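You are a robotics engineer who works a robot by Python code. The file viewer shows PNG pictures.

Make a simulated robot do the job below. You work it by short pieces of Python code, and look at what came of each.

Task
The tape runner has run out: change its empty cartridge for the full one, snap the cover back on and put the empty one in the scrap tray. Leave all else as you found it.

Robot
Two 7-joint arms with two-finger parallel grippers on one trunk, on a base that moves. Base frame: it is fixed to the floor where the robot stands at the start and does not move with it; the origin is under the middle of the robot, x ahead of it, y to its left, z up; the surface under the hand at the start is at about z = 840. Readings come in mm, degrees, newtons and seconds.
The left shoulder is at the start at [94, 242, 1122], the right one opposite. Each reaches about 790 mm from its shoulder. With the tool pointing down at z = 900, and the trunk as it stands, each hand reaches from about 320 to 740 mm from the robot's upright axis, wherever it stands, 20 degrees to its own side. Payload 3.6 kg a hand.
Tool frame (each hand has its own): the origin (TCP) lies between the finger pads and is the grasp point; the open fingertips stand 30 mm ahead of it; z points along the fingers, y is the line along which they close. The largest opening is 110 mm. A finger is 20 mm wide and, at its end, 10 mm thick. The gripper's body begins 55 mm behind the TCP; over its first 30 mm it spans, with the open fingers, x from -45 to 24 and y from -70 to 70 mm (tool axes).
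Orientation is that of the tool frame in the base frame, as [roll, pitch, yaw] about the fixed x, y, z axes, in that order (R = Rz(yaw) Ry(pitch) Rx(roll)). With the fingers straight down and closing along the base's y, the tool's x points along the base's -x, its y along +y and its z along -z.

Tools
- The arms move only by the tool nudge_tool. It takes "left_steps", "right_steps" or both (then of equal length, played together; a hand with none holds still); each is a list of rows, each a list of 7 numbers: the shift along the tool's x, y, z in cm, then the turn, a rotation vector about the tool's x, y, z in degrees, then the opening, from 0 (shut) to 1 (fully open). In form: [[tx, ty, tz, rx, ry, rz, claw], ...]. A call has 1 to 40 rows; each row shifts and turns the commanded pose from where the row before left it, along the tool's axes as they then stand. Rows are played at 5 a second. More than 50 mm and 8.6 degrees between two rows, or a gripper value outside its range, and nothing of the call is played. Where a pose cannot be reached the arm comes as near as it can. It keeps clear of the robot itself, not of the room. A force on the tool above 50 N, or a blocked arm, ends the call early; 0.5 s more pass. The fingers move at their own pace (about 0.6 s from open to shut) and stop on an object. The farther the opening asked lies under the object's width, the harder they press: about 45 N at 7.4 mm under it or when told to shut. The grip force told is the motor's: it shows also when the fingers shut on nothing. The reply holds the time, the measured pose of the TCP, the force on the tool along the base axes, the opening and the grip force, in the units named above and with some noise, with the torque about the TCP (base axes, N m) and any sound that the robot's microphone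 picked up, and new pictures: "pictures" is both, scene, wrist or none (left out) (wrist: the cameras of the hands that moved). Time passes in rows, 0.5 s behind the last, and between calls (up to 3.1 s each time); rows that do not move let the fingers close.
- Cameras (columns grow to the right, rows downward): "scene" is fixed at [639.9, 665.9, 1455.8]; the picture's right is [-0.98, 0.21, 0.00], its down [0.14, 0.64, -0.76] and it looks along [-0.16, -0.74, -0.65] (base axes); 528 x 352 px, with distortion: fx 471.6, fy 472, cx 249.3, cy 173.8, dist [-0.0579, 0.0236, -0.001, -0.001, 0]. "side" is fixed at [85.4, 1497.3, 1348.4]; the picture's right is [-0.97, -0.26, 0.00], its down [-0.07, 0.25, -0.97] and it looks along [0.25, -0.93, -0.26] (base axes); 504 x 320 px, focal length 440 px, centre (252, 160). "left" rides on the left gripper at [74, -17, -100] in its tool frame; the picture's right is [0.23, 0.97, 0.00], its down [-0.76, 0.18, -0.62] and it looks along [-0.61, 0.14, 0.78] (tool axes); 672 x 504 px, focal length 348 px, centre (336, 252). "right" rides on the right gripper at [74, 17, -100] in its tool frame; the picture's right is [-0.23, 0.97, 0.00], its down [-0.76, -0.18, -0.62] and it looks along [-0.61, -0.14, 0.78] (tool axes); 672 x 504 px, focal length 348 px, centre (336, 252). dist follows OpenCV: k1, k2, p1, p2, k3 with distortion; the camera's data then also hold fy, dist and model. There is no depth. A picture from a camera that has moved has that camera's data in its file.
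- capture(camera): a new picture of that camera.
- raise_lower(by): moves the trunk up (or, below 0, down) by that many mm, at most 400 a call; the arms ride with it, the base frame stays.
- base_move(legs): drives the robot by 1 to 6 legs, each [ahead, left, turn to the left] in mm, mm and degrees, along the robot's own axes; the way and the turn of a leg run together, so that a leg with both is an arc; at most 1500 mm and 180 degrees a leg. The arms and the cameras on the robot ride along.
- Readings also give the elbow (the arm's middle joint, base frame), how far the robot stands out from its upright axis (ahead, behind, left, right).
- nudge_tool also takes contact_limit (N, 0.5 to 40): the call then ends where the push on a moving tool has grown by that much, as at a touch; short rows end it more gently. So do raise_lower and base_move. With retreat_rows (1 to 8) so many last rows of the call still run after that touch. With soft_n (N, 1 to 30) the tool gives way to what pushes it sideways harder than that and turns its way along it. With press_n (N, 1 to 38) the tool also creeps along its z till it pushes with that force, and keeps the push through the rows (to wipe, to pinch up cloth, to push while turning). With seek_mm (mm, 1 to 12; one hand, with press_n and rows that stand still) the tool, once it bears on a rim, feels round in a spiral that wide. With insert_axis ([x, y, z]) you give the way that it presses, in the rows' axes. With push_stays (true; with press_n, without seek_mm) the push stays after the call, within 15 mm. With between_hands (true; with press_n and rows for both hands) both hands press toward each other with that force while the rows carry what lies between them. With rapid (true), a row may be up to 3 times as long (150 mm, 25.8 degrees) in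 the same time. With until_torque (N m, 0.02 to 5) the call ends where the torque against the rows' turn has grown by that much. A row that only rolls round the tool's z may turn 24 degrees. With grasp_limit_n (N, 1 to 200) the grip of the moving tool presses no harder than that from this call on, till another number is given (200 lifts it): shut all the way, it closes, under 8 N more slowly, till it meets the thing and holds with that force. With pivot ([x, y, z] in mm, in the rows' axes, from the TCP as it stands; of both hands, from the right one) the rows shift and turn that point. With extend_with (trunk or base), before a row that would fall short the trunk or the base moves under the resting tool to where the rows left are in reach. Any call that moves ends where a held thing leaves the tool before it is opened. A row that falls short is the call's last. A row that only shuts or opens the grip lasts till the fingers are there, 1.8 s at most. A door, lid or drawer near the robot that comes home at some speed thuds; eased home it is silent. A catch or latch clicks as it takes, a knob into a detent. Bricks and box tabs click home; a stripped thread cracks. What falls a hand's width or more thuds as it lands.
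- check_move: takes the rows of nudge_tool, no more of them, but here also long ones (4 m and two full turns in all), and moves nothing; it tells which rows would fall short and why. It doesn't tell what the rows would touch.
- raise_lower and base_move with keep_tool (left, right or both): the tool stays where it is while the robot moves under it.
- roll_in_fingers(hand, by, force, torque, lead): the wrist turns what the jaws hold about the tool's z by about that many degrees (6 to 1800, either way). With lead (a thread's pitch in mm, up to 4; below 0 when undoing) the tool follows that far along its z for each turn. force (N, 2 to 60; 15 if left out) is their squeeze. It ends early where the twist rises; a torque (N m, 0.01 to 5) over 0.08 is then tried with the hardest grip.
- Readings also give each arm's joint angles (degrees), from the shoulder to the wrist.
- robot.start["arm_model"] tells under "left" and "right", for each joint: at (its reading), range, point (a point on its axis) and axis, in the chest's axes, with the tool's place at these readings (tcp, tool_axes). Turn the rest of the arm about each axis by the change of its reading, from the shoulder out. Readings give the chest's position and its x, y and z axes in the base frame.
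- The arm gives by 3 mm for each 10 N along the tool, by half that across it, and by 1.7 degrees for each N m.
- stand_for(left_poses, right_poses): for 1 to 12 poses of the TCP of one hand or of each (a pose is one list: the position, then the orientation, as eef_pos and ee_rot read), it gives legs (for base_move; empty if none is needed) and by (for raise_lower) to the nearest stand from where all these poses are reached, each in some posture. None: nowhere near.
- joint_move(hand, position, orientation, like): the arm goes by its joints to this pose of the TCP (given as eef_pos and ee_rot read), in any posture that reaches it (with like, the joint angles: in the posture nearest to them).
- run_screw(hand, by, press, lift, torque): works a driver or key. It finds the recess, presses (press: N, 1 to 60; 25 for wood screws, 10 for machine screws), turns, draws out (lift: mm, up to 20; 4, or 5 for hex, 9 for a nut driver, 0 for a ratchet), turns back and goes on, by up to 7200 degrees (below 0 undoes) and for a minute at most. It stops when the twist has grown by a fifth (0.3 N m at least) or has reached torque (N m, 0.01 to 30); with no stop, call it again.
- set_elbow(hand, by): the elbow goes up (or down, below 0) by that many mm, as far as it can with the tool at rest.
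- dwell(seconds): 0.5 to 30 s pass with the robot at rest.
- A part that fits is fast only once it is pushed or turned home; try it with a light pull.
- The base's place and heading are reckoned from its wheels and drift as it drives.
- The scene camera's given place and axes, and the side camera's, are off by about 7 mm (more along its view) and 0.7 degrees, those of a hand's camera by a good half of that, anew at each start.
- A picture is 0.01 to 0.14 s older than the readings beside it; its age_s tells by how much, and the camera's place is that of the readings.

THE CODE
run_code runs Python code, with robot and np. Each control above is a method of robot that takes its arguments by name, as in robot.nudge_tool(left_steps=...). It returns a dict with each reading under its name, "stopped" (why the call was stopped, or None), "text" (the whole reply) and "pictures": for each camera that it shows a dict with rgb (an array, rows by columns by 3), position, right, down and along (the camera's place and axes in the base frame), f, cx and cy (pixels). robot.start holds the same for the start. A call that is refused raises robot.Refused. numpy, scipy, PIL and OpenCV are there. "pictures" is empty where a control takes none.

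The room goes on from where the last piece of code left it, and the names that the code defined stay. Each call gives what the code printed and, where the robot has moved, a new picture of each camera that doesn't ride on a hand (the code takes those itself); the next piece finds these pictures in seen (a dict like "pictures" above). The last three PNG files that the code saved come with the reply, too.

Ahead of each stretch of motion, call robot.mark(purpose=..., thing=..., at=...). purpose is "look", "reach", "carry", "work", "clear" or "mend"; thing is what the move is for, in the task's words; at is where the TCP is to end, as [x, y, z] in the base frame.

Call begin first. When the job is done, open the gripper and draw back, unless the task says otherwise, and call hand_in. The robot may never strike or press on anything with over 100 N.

Request:
begin()

```text
The code runs in /workdir/runs/start0.
t: 0.0
left_eef_pos: [388.6, 302.5, 1009.0]
left_ee_rot: [-180.0, -0.1, -180.0]
left_force: [-0.6, -0.4, 0.4]
left_ft_torque: [0.0, 0.0, -0.04]
left_opening: 110.2
left_finger_force: 0.0
left_joint angles: [-8.2, 126.3, 22.6, 129.4, 139.2, -80.4, 70.8]
left_elbow: [185.9, 488.0, 1294.6]
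right_eef_pos: [461.2, -82.6, 1000.0]
right_ee_rot: [179.9, 0.0, -180.0]
right_force: [0.7, 0.3, -0.2]
right_ft_torque: [0.0, 0.01, -0.01]
right_opening: 110.0
right_finger_force: 0.2
right_joint angles: [121.8, 26.7, -101.1, 106.7, -104.4, 100.2, -133.6]
right_elbow: [369.3, -357.4, 1216.9]
trunk travel left (down, up): [-240.0, 524.0]
robot x, y, heading: [-1.5, 0.1, 0.1]
stands out: [521.0, 271.0, 565.0, 419.0]
chest position: [74.7, 0.8, 1126.8]
chest axes: [[0.9782, 0.0, -0.2075], [0.0, 1.0, -0.0001], [0.2075, 0.0001, 0.9782]]
at 0 s; pictures: scene, side
```

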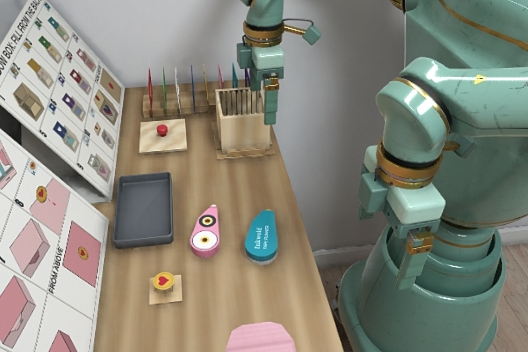

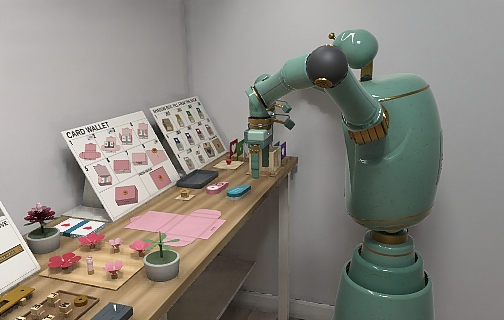

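```python
from PIL import Image
import cv2
print(robot.start.keys())
def save(p,name,s=1,crop=None):
    im=Image.fromarray(np.asarray(p['rgb']).astype('uint8'))
    if crop: im=im.crop(crop)
    im=im.resize((int(im.width*s),int(im.height*s)),Image.LANCZOS); im.save(name)
P={}
for c in ['scene','side','left','right']:
    r=robot.capture(camera=c); P[c]=r['pictures'][c]
    print(c,{k:v for k,v in P[c].items() if k!='rgb'})
save(P['scene'],'s.png',5,(90,150,310,320))
save(P['left'],'l.png',1.5);save(P['right'],'r.png',1.5)
print(robot.start['arm_model'])
```

```text
dict_keys(['stopped', 'text', 't', 'left_eef_pos', 'left_ee_rot', 'left_force', 'left_ft_torque', 'left_opening', 'left_finger_force', 'left_joint angles', 'left_elbow', 'right_eef_pos', 'right_ee_rot', 'right_force', 'right_ft_torque', 'right_opening', 'right_finger_force', 'right_joint angles', 'right_elbow', 'trunk travel left (down, up)', 'robot x, y, heading', 'stands out', 'chest position', 'chest axes', 'pictures', 'arm_model'])
scene {'position': array([ 639.9,  665.9, 1455.8]), 'right': array([-0.9773,  0.2119,  0.    ]), 'down': array([ 0.1378,  0.6355, -0.7597]), 'along': array([-0.161 , -0.7425, -0.6502]), 'f': 471.6, 'cx': 249.3, 'cy': 173.8, 'fy': 472.0, 'dist': array([-0.0579,  0.0236, -0.001 , -0.001 ,  0.    ]), 'model': 'radial', 'age_s': 0.085}
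side {'position': array([  85.4, 1497.3, 1348.4]), 'right': array([-0.9658, -0.2595,  0.    ]), 'down': array([-0.0673,  0.2507, -0.9657]), 'along': array([ 0.2506, -0.9327, -0.2596]), 'f': 439.6, 'cx': 252.0, 'cy': 160.0, 'age_s': 0.089}
left {'position': array([ 314.6,  284.8, 1109.8]), 'right': array([-2.277e-01,  9.738e-01,  1.000e-04]), 'down': array([0.7608, 0.1778, 0.6241]), 'along': array([ 0.6077,  0.1422, -0.7814]), 'f': 347.5, 'cx': 336.0, 'cy': 252.0, 'age_s': 0.114}
right {'position': array([ 388.2,  -65.1, 1099.5]), 'right': array([0.2272, 0.9738, 0.    ]), 'down': array([ 0.7623, -0.1779,  0.6224]), 'along': array([ 0.606 , -0.1414, -0.7828]), 'f': 347.5, 'cx': 336.0, 'cy': 252.0, 'age_s': 0.107}
{'left': {'at': [-8.23, 126.31, 22.59, 129.37, 139.24, -80.45, 70.83], 'range': [[-66.0, 170.0], [-23.0, 147.0], [-147.0, 147.0], [2.0, 144.0], [-164.0, 164.0], [-164.0, 164.0], [-172.0, 172.0]], 'point': [[19.3, 173.6, 0.2], [19.3, 241.6, 0.2], [27.2, 317.0, 55.1], [73.6, 486.4, 188.2], [156.5, 437.0, 182.8], [291.1, 302.5, 136.4], [302.5, 302.5, 82.6]], 'axis': [[0.0, -1.0, -0.0001], [0.9898, 0.0, -0.1425], [-0.0844, -0.8057, -0.5862], [0.2741, 0.5469, -0.7911], [-0.687, 0.687, 0.2369], [-0.9039, -0.2857, 0.3184], [-0.2086, -0.0005, 0.978]], 'slides': [False, False, False, False, False, False, False], 'tcp': [330.7, 302.6, -49.4], 'tool_axes': [[-0.978, -0.0012, -0.2086], [-0.0013, 1.0, 0.0003], [0.2086, 0.0005, -0.978]]}, 'right': {'at': [121.75, 26.68, -101.13, 106.66, -104.45, 100.19, -133.63], 'range': [[-66.0, 170.0], [-23.0, 147.0], [-147.0, 147.0], [2.0, 144.0], [-164.0, 164.0], [-164.0, 164.0], [-172.0, 172.0]], 'point': [[19.3, -173.8, 0.1], [19.3, -241.8, 0.1], [90.4, -283.8, 44.2], [270.2, -356.3, 149.0], [317.4, -272.3, 156.2], [364.1, -82.6, 142.6],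 [375.5, -82.6, 88.8]], 'axis': [[0.0, -1.0, -0.0001], [0.5267, 0.0001, -0.85], [0.7596, -0.449, 0.4706], [-0.4432, 0.1723, 0.8797], [0.2384, 0.9687, -0.0697], [-0.5096, 0.5972, -0.6193], [0.2073, -0.0001, -0.9783]], 'slides': [False, False, False, False, False, False, False], 'tcp': [403.4, -82.6, -43.3], 'tool_axes': [[-0.9783, -0.0004, -0.2073], [-0.0003, 1.0, -0.0002], [0.2073, -0.0001, -0.9783]]}}
at 0 s; pictures: s.png, l.png, r.png
```

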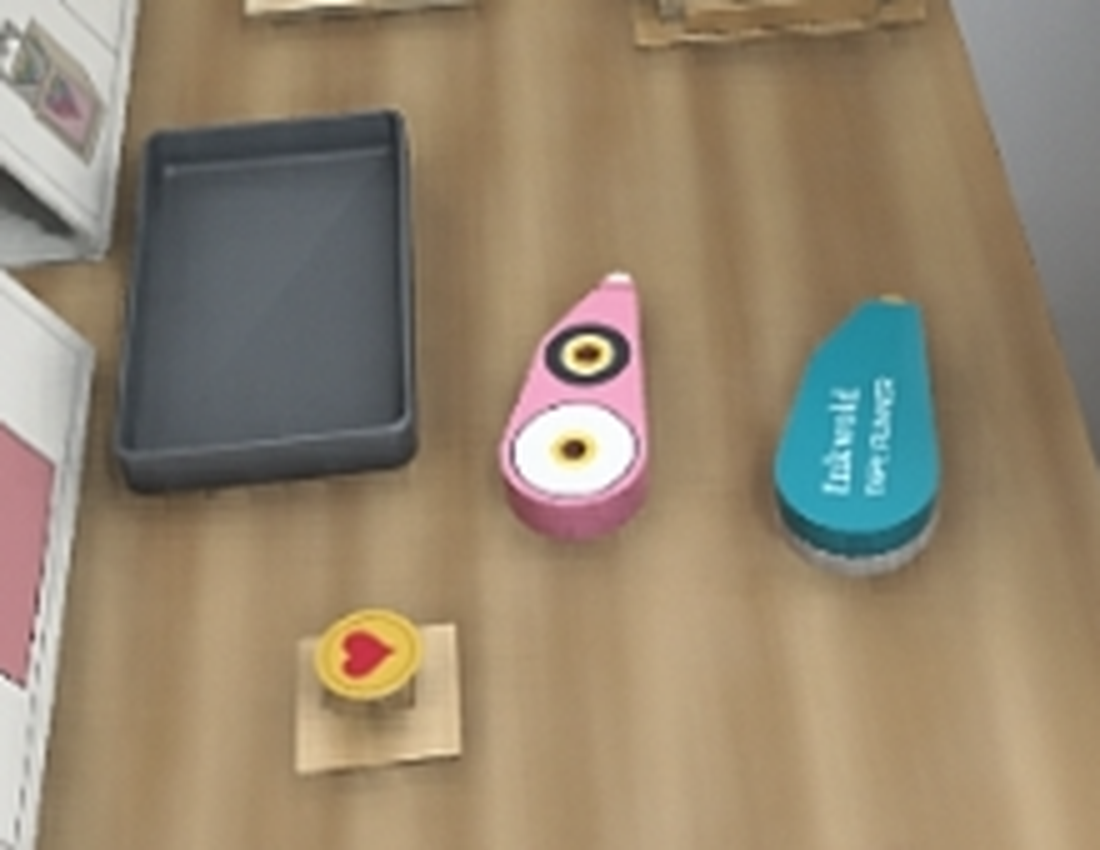

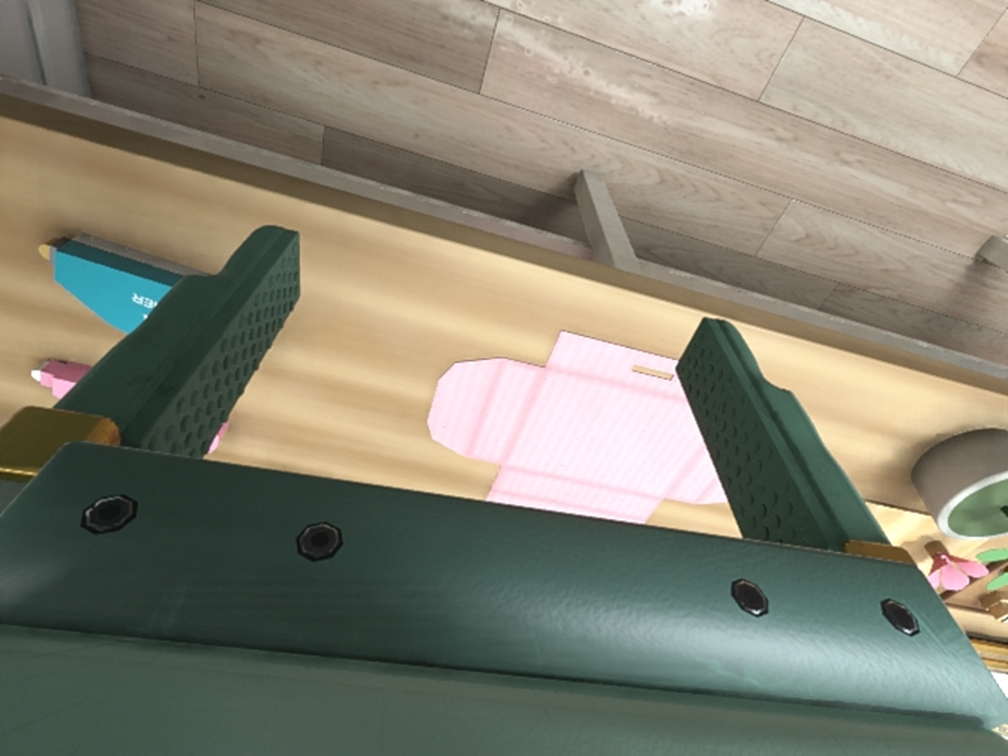

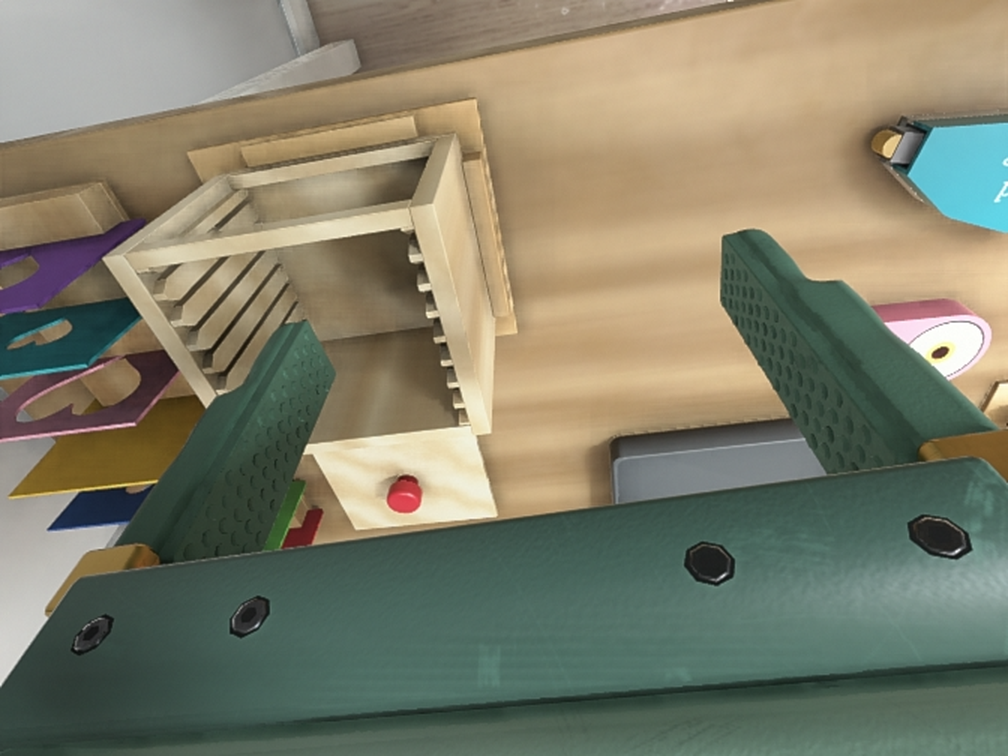

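```python
def ray(p,u,v):
    K=np.array([[p['f'],0,p['cx']],[0,p.get('fy',p['f']),p['cy']],[0,0,1.]])
    d=np.asarray(p.get('dist',np.zeros(5)),float)
    x,y=cv2.undistortPoints(np.array([[[u,v]]],float),K,d)[0,0]
    D=np.asarray(p['along'])+x*np.asarray(p['right'])+y*np.asarray(p['down'])
    return np.asarray(p['position'],float),D/np.linalg.norm(D)
def onz(p,u,v,z):
    o,d=ray(p,u,v); return o+d*(z-o[2])/d[2]
def proj(p,X):
    X=np.asarray(X,float); Y=X-np.asarray(p['position'])
    z=Y@np.asarray(p['along']); x=Y@np.asarray(p['right'])/z; y=Y@np.asarray(p['down'])/z
    if 'dist' in p:
        k1,k2,p1,p2,k3=p['dist']; r2=x*x+y*y; q=1+k1*r2+k2*r2**2+k3*r2**3
        x,y=x*q+2*p1*x*y+p2*(r2+2*x*x), y*q+p1*(r2+2*y*y)+2*p2*x*y
    return np.stack([p['cx']+p['f']*x,p['cy']+p.get('fy',p['f'])*y],-1)
def tri(obs):
    A=np.zeros((3,3));b=np.zeros(3);R=[]
    for p,u,v in obs:
        o,d=ray(p,u,v);M=np.eye(3)-np.outer(d,d);A+=M;b+=M@o;R.append((o,M))
    X=np.linalg.solve(A,b);return X,[np.linalg.norm(M@(X-o)) for o,M in R]
def avgcap(c,n=8):
    L=[robot.capture(camera=c)['pictures'][c] for i in range(n)]
    p=dict(L[-1]);p['rgb']=np.mean([l['rgb'] for l in L],0)
    for k in ['position','right','down','along']: p[k]=np.mean([l[k] for l in L],0)
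    return p
np.set_printoptions(precision=2,suppress=True)
for c in P: P[c]=avgcap(c,6)
S=P['scene']
sc=lambda x,y:(90+x/5-.5,150+y/5-.5)
print('cart hub',tri([(S,*sc(574,449)),(P['right'],940/1.5,352/1.5)]))
print('cart tip',tri([(S,*sc(618,276)),(P['left'],36/1.5,375/1.5)]))
print('runner tip',tri([(S,*sc(892,299)),(P['left'],45/1.5,250/1.5),(P['right'],884/1.5,143/1.5)]))
for n,(x,y),z in [('run back',(858,535),860),('run L',(776,475),860),('run R',(941,470),860),('tipL',(865,303),860),('tipR',(918,305),860),('cart L',(502,455),854),('cart R',(648,445),854),('hub2',(588,353),854),('hub1',(574,449),854),('tray',(150,132),860),('tray',(402,110),860),('tray',(415,425),860),('tray',(117,455),860),('heart',(368,655),860)]:
    print(n,onz(S,*sc(x,y),z))
save(P['side'],'s.png',7,(160,150,300,220))
save(P['left'],'l.png',6,(0,130,170,300));save(P['right'],'r.png',6,(540,50,672,270))
```

```text
cart hub (array([604.67, 133.91, 862.71]), [np.float64(3.55953943664644), np.float64(3.559539436646376)])
cart tip (array([574.03,  50.19, 856.65]), [np.float64(1.308620986624334), np.float64(1.3086209866242946)])
runner tip (array([482.03,  82.46, 858.14]), [np.float64(3.5402798260306954), np.float64(1.6964614425347706), np.float64(3.186865433492017)])
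run back [517.23 190.27 860.  ]
run L [537.92 159.74 860.  ]
run R [483.96 169.27 860.  ]
tipL [490.44  87.76 860.  ]
tipR [472.21  92.76 860.  ]
cart L [625.47 126.51 854.  ]
cart R [576.55 132.44 854.  ]
hub2 [590.13  85.48 854.  ]
hub1 [601.32 128.94 854.  ]
tray [739.75 -61.6  860.  ]
tray [642.72 -54.11 860.  ]
tray [652.85 112.33 860.  ]
tray [752.05 105.06 860.  ]
heart [675.91 204.67 860.  ]
at 0 s; pictures: s.png, l.png, r.png
```

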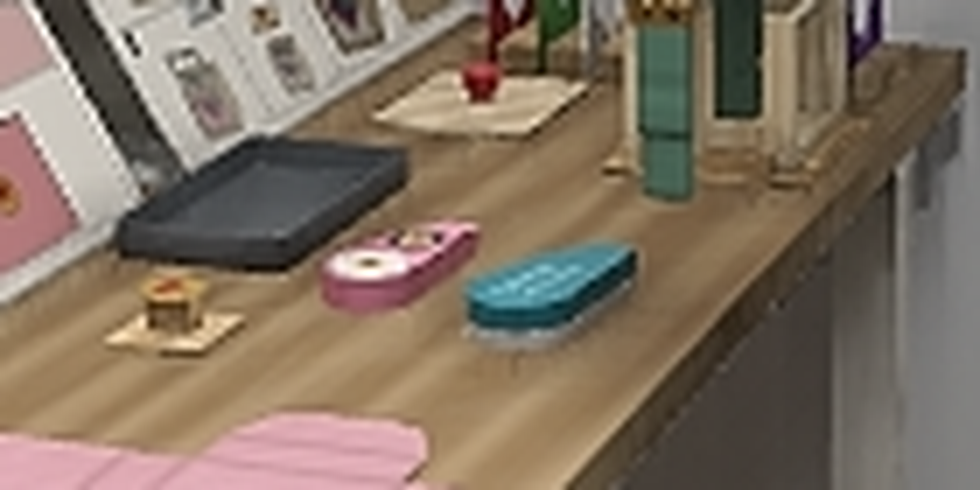

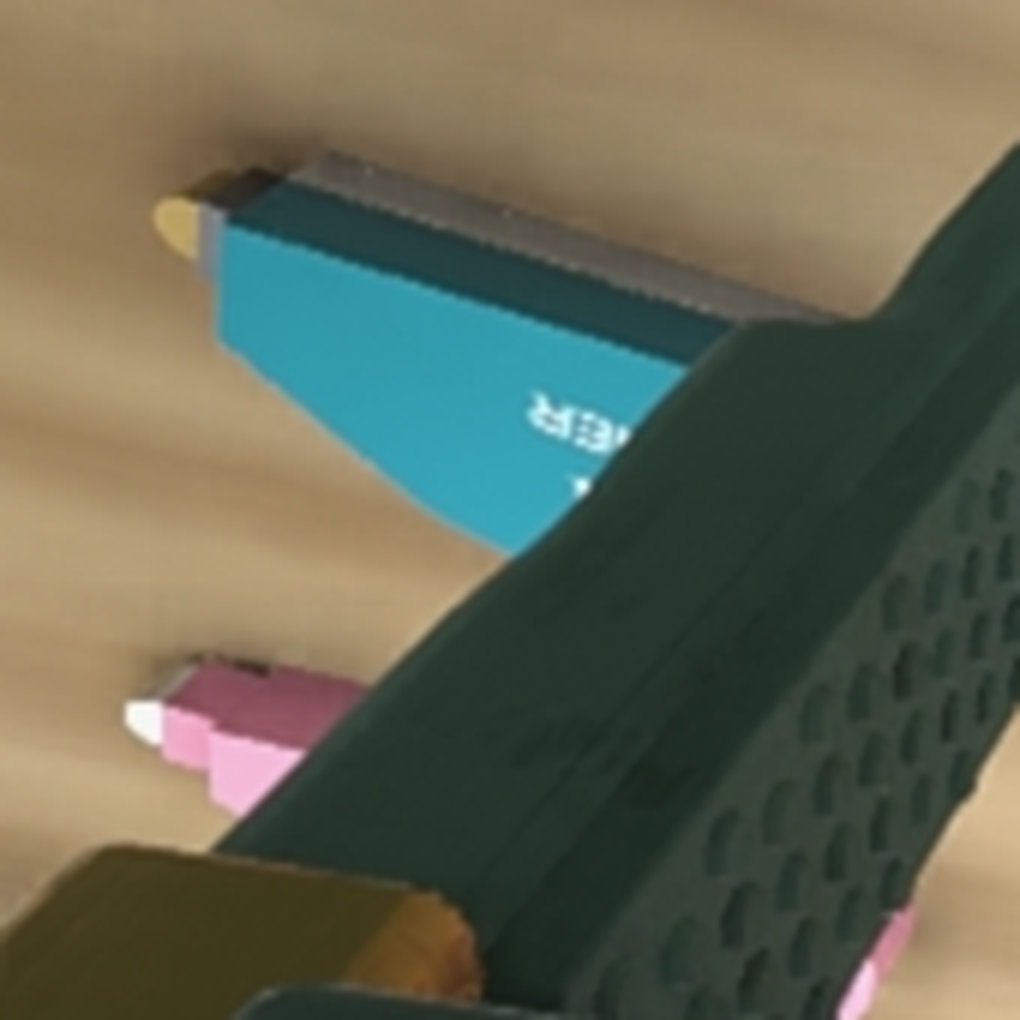

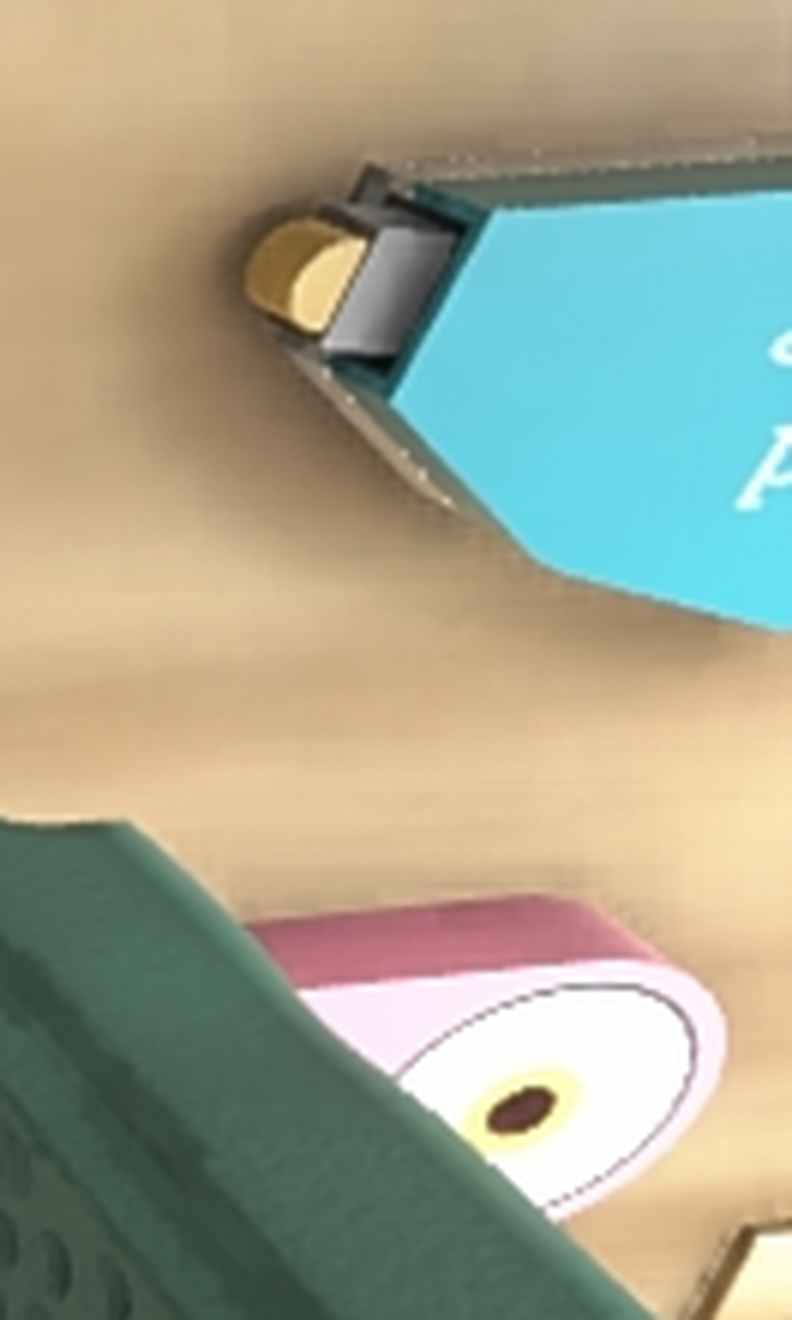

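```python
from scipy.spatial.transform import Rotation as Rot, Slerp
from scipy.interpolate import PchipInterpolator
def Rdown(az,tilt=0):
    # tool x points along azimuth az (deg); tilt>0 leans the hand's body toward +tool x
    a=np.radians(az); x=np.array([np.cos(a),np.sin(a),0]); z=np.array([0,0,-1.]); y=np.cross(z,x)
    return Rot.from_matrix(np.c_[x,y,z])*Rot.from_rotvec([0,-np.radians(tilt),0])
def read(n=1):
    return [robot.capture(camera='side') for i in range(n)]
r=read()[0]; print(r.keys()); print(r['text'])
def pose_of(r,h): return np.array(r[h+'_eef_pos'],float),Rot.from_euler('xyz',r[h+'_ee_rot'],degrees=True)
def rows_from(p0,R0,poses):
    rows=[];p,R=p0,R0
    for q,Q,c in poses:
        rows.append([*map(float,R.inv().apply(q-p)/10),*map(float,(R.inv()*Q).as_rotvec(degrees=True)),float(np.clip(c,0,1))]);p,R=q,Q
    return rows
for h,tg in [('left',[(508,150,930,75,0),(508,150,930,255,0)]),('right',[(508,150,890,255,0),(508,150,890,75,0),(600,120,880,255,0),(695,25,885,265,0),(478,65,880,255,40)])]:
    p0,R0=pose_of(robot.start,h)
    for t in tg:
        rows=rows_from(p0,R0,[(np.array(t[:3],float),Rdown(*t[3:]),1)])
        print(h,t,robot.check_move(**{h+'_steps':rows})['text'])
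```

```text
dict_keys(['stopped', 'text', 'taken', 'pictures'])
taken
left (508, 150, 930, 75, 0) every row is in reach
left (508, 150, 930, 255, 0) every row is in reach
right (508, 150, 890, 255, 0) right hand would fall short: row 1 (row 1: joint 7 at its end (1 is at the shoulder); short by 109.0 mm and 31.0 degrees; another posture of the arm reaches the last pose; with extend_with the robot looks for a place from which the rows are in reach)
right (508, 150, 890, 75, 0) every row is in reach
right (600, 120, 880, 255, 0) right hand would fall short: row 1 (row 1: joint 7 at its end (1 is at the shoulder); short by 145.0 mm and 40.0 degrees; the last pose is in reach with the trunk moved by -100.0 mm; with extend_with the robot looks for a place from which the rows are in reach)
right (695, 25, 885, 265, 0) right hand would fall short: row 1 (row 1: joint 7 at its end (1 is at the shoulder); short by 184.0 mm and 56.0 degrees; the last pose is in reach with the trunk moved by -200.0 mm; with extend_with the robot looks for a place from which the rows are in reach)
right (478, 65, 880, 255, 40) every row is in reach
at 0 s; pictures: scene, side
```

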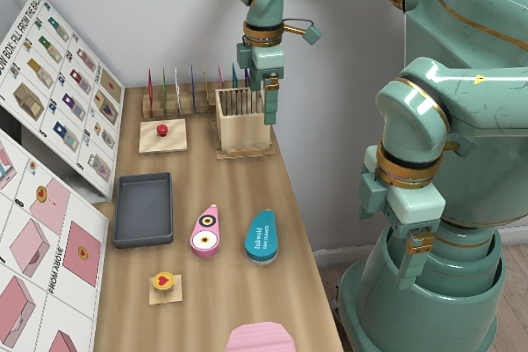

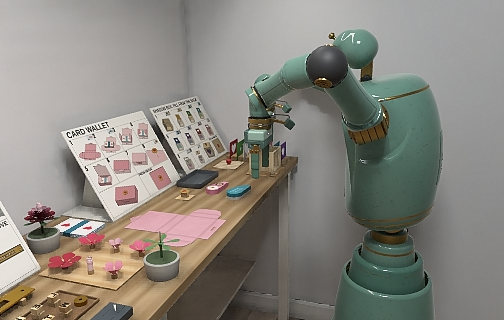

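```python
CMD={h:[*pose_of(robot.start,h),1.0] for h in ['left','right']}
LAST=robot.start
def plan(h,wps,v=30,w=6.5,n=None,start=None):
    # wps: list of (pos,Rot,claw); smooth path, eased at both ends. v mm/row, w deg/row (peak)
    p0,R0,c0=start or CMD[h]
    Ps=np.array([p0]+[np.array(x[0],float) for x in wps]); Rs=Rot.concatenate([R0]+[x[1] for x in wps]); Cs=np.array([c0]+[x[2] for x in wps])
    d=[max(np.linalg.norm(Ps[i+1]-Ps[i])/v,np.degrees((Rs[i].inv()*Rs[i+1]).magnitude())/w,0.3) for i in range(len(wps))]
    s=np.r_[0,np.cumsum(d)]
    if n is None: n=int(min(40,max(2,np.ceil(s[-1]*1.3+1))))
    t=np.arange(1,n+1)/n; e=np.clip((0.5*t+0.5*(3*t*t-2*t**3))*s[-1],0,s[-1])
    pp=PchipInterpolator(s,Ps)(e); rr=Slerp(s,Rs)(e); cc=np.interp(e,s,Cs)
    return [(pp[i],rr[i],cc[i]) for i in range(n)]
def show(r,hs=('left','right')):
    print('t',r.get('t'),'stopped',r['stopped'])
    for h in hs:
        if h+'_eef_pos' in r: print(h,r[h+'_eef_pos'],r[h+'_ee_rot'],'F',r[h+'_force'],'T',r[h+'_ft_torque'],'open',r[h+'_opening'],r[h+'_finger_force'],'J',r[h+'_joint angles'])
    for l in r['text'].split('\n'):
        if not l.startswith(('t:','left_','right_','trunk','robot x','stands','chest')): print('  |',l)
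def go(left=None,right=None,check=False,**kw):
    global LAST
    a={};L={'left':left,'right':right}; L={h:list(v) for h,v in L.items() if v}
    n=max(len(v) for v in L.values())
    for h in L:
        L[h]+= [L[h][-1]]*(n-len(L[h])); a[h+'_steps']=rows_from(CMD[h][0],CMD[h][1],L[h])
    if check: 
        t=robot.check_move(**a)['text']; print(t); return t
    r=robot.nudge_tool(**a,**kw); LAST=r
    for h in L:
        if r['stopped'] or 'press_n' in kw or 'soft_n' in kw: CMD[h]=[*pose_of(r,h),L[h][-1][2]]
        else: CMD[h]=list(L[h][-1])
    show(r); return r
def hold(h,n,c=None): return [(CMD[h][0],CMD[h][1],CMD[h][2] if c is None else c)]*n
pl=plan('left',[((508,152,930),Rdown(75),0.8)],w=7.5)
go(left=pl,check=True)
robot.mark(purpose='reach',thing='cover of the tape runner',at=[508,152,930])
r=go(left=pl)
L1=avgcap('left'); save(L1,'l.png',2)
```

```text
every row is in reach
t 4.7 stopped None
left [508.7, 152.2, 931.0] [-179.9, 0.0, 75.1] F [-0.8, -0.5, 0.0] T [0.04, 0.0, 0.04] open 88.5 0.0 J [-60.5, 146.8, 66.5, 102.0, 127.8, -88.1, -15.0]
right [461.0, -82.3, 1000.3] [179.9, -0.1, -180.0] F [-0.5, -0.8, 0.3] T [-0.02, -0.01, 0.02] open 110.0 0.0 J [121.7, 26.6, -101.1, 106.6, -104.4, 100.2, -133.6]
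  | left joints allow a turn about the tool's z of: [160.0, -180.0]
at 5 s; pictures: scene, side, l.png
```

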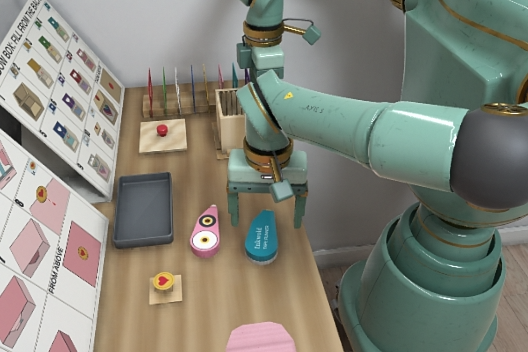

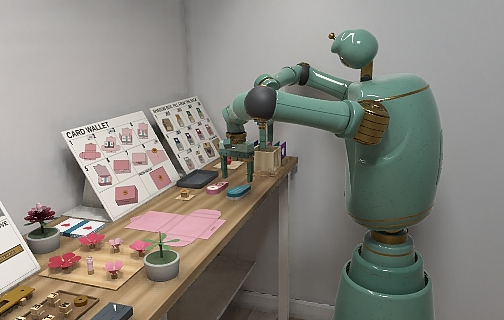

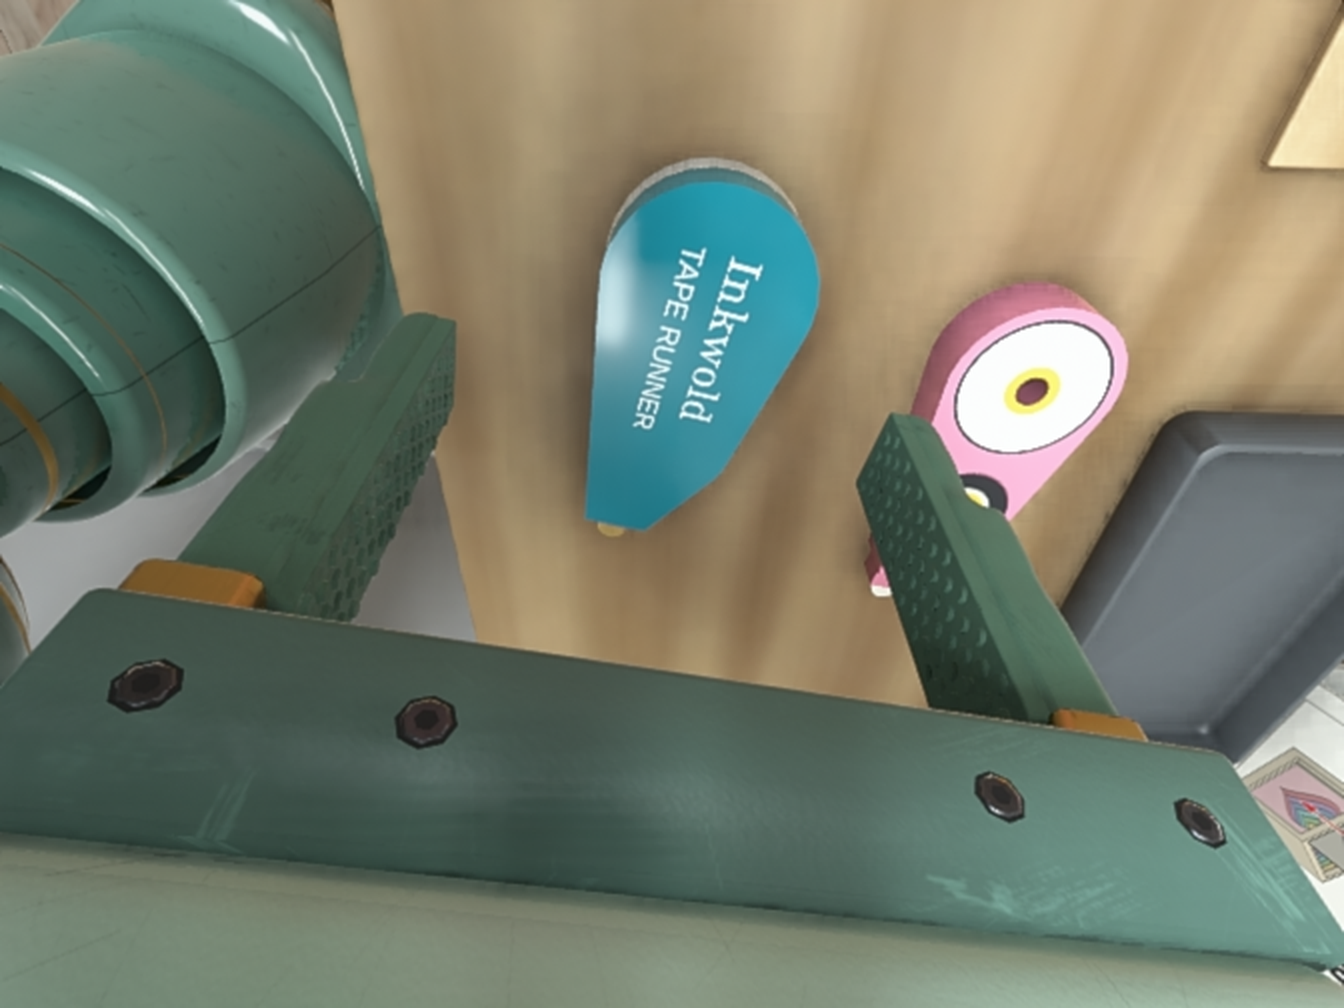

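```python
def zoom(p,name,crop,s,step=10,pts=None,gamma=1):
    from PIL import ImageDraw
    a=(255*(np.clip(np.asarray(p['rgb'],float),0,255)/255)**gamma).astype('uint8')
    im=Image.fromarray(a).crop(crop); im=im.resize((im.width*s,im.height*s),Image.BICUBIC); d=ImageDraw.Draw(im)
    for u in range(-(-crop[0]//step)*step,crop[2],step):
        x=(u-crop[0])*s; d.line([x,0,x,8],fill='red'); d.text((x+2,8),str(u),fill='red')
    for v in range(-(-crop[1]//step)*step,crop[3],step):
        y=(v-crop[1])*s; d.line([0,y,8,y],fill='red'); d.text((10,y-4),str(v),fill='red')
    if pts is not None:
        for u,v in pts:
            x=(u-crop[0])*s;y=(v-crop[1])*s; d.ellipse([x-1.5,y-1.5,x+1.5,y+1.5],fill='red')
    im.save(name)
def ortho(p,name,cx,cy,z,half=80,s=6,gamma=1,pts=None):
    # picture: right = -y, up = +x
    from PIL import ImageDraw
    n=2*half*s; g=(np.arange(n)+.5)/s-half
    Y,X=np.meshgrid(cy-g,cx-g); uv=proj(p,np.stack([X,Y,np.full_like(X,z)],-1))-0.5
    a=(255*(np.clip(np.asarray(p['rgb'],float),0,255)/255)**gamma).astype('uint8')
    a=cv2.remap(a,uv[...,0].astype('f4'),uv[...,1].astype('f4'),cv2.INTER_CUBIC)
    if name:
        im=Image.fromarray(a); d=ImageDraw.Draw(im)
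        for k in range(-half,half+1,10):
            t=(half-k)*s; d.line([t,0,t,8],fill='red'); d.text((t+2,8),str(cy+k),fill='red'); d.line([0,t,8,t],fill='red'); d.text((10,t-4),str(cx+k),fill='red')
        if pts is not None:
            for q in pts:
                x=(half-(q[1]-cy))*s;y=(half-(q[0]-cx))*s; d.ellipse([x-1.5,y-1.5,x+1.5,y+1.5],fill='red')
        im.save(name)
    return a
zoom(L1,'a.png',(270,70,430,280),6)
zoom(L1,'b.png',(420,130,580,310),6)
ortho(L1,'c.png',550,120,862,half=100,s=5)
```

```text
at 5 s; pictures: a.png, b.png, c.png
```

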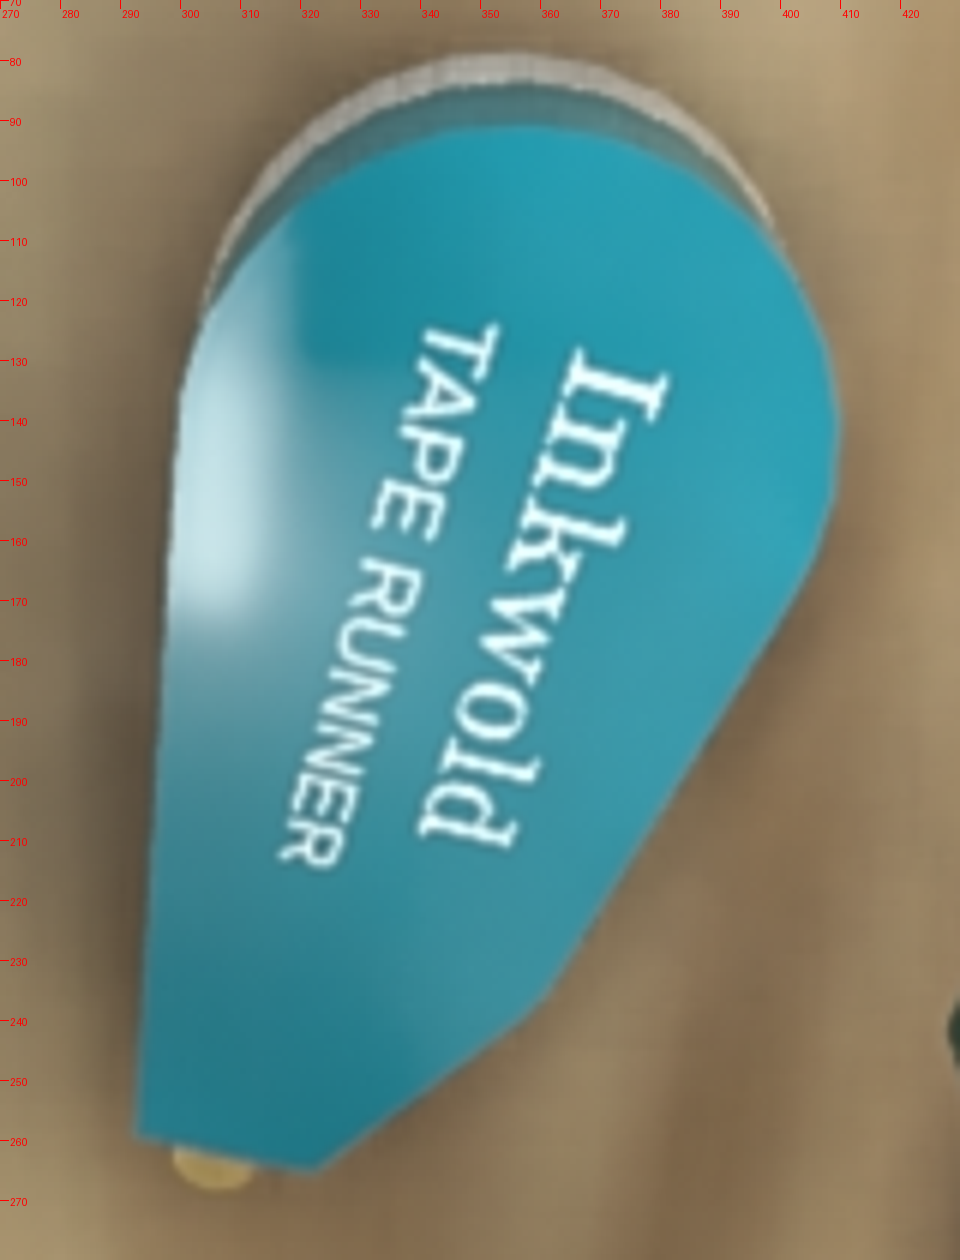

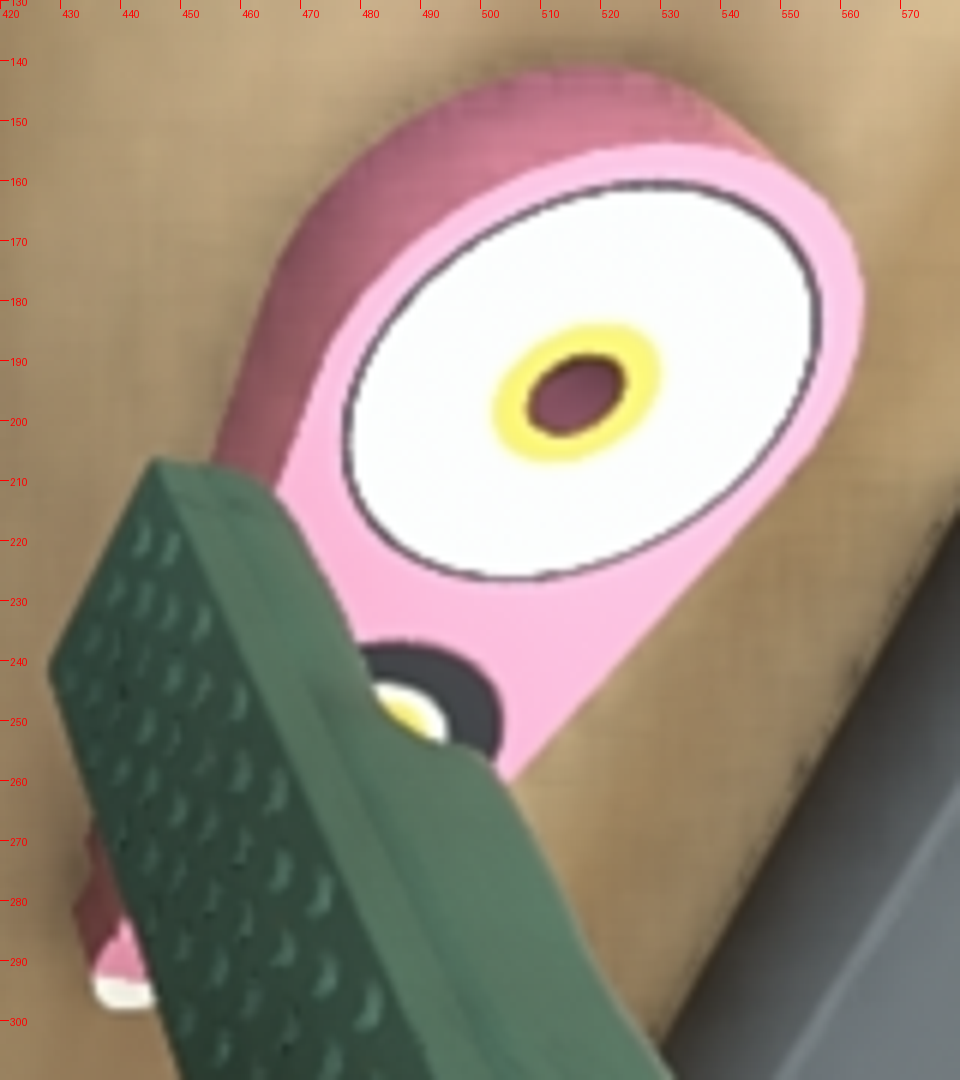

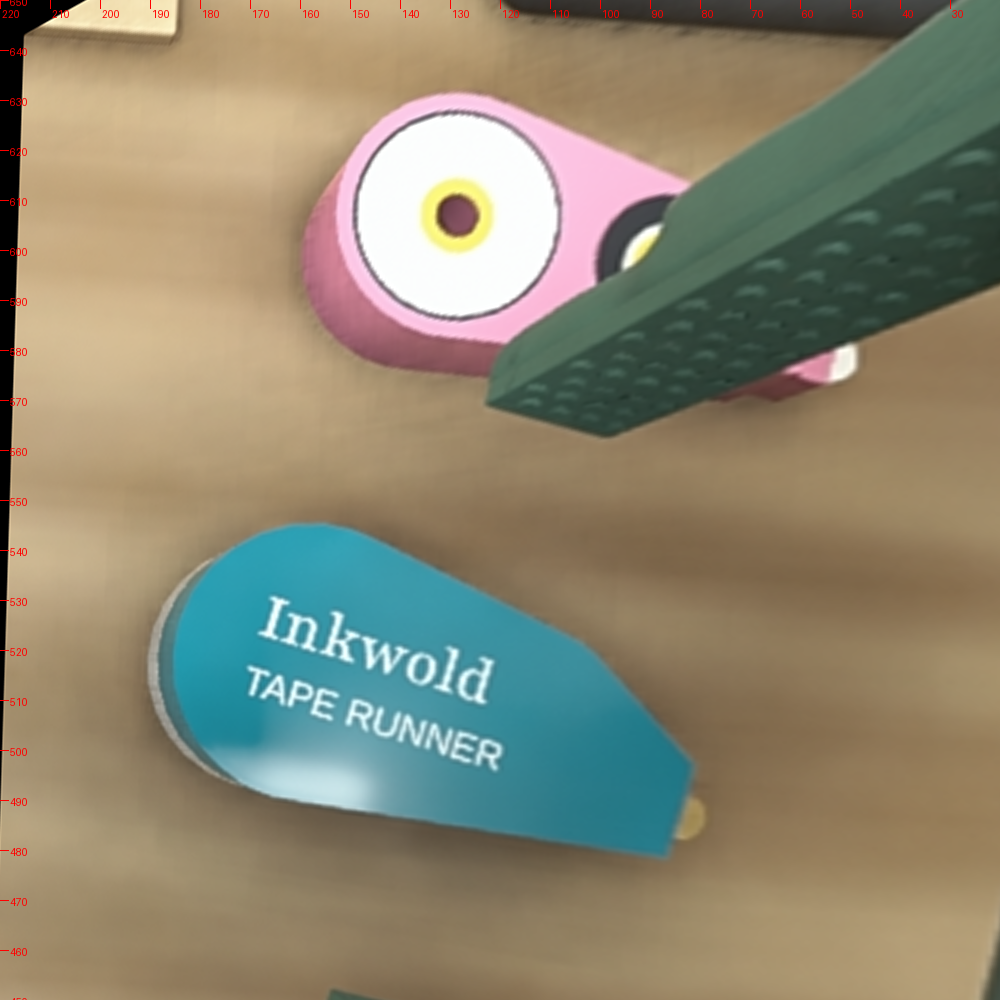

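```python
L0,R0=P['left'],P['right']
def multi(name,items,s=8,hw=25,cols=3):
    ims=[]
    for it in items:
        p,u,v=it[:3]
        zoom(p,'/tmp/_t.png',(int(u)-hw,int(v)-hw,int(u)+hw,int(v)+hw),s,gamma=it[3] if len(it)>3 else 0.7); ims.append(Image.open('/tmp/_t.png').copy())
    w=2*hw*s; M=Image.new('RGB',(w*cols,w*(-(-len(ims)//cols))))
    for i,im in enumerate(ims): M.paste(im,((i%cols)*w,(i//cols)*w))
    M.save(name)
multi('a.png',[(L0,195,170),(L0,462,228),(L1,222,180),(L1,440,224),(R0,212,232),(R0,487,175)],s=7,hw=30)
for p,r_,h in [(L0,robot.start,'left'),(L1,LAST,'left'),(R0,robot.start,'right')]:
    q,Q=pose_of(r_,h);o=r_[h+'_opening']/2
    print(proj(p,[q+Q.apply([x,y,30]) for y in(-o,o) for x in (10,-10)]).round(1).tolist())
    print(Q.inv().apply(p['position']-q),[Q.inv().apply(p[k]).round(4).tolist() for k in ['right','down','along']])
```

```text
[[205.4, 150.6], [205.5, 194.6], [465.3, 206.0], [446.0, 241.7]]
[  74.18  -17.7  -100.67] [[0.2277, 0.9738, 0.0003], [-0.7597, 0.1778, -0.6254], [-0.6091, 0.1422, 0.7803]]
[[233.6, 153.6], [231.3, 197.3], [443.1, 198.7], [425.2, 235.6]]
[  72.29  -17.45 -101.07] [[0.2274, 0.9738, 0.0002], [-0.7631, 0.1784, -0.6212], [-0.6049, 0.1411, 0.7837]]
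[[205.6, 206.2], [225.1, 242.3], [467.8, 150.5], [467.7, 195.1]]
[ 73.    17.67 -99.47] [[-0.2272, 0.9738, 0.0017], [-0.7623, -0.1768, -0.6227], [-0.606, -0.1428, 0.7826]]
at 5 s; pictures: _t.png, a.png
```

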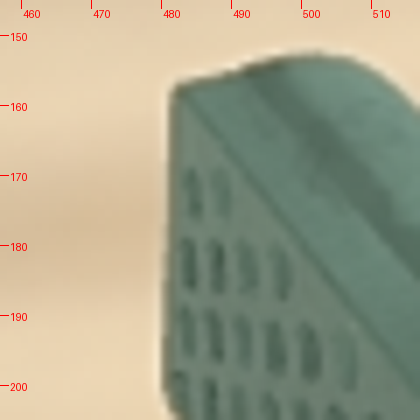

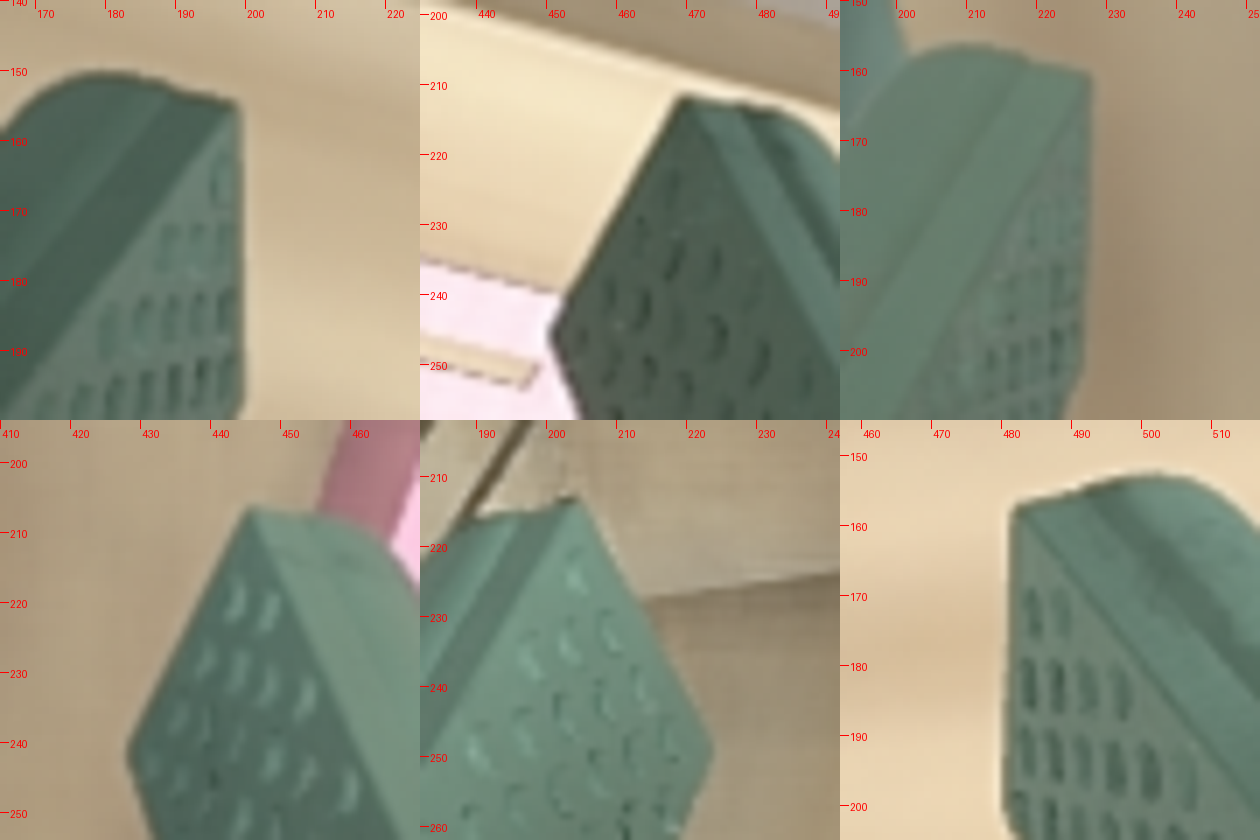

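```python
multi('a.png',[(L1,73,341),(L1,213,361),(L1,500,398),(L1,600,411),(R0,62,423),(R0,167,411),(R0,473,375),(R0,627,357)],s=6,hw=25,cols=4)
zoom(S,'b.png',(100,110,320,352),5,step=20)
multi('c.png',[(L1,632,83,1),(L0,374,221,1),(L0,364,244,1),(R0,331,344,1),(R0,345,222,1),(R0,318,66,1),(R0,236,352,1),(R0,650,262,1),(L0,290,270,1),(L0,320,240,1),(L0,30,175,1),(L0,30,250,1)],s=6,hw=25,cols=4)
```

```text
at 5 s; pictures: b.png, _t.png, c.png
```

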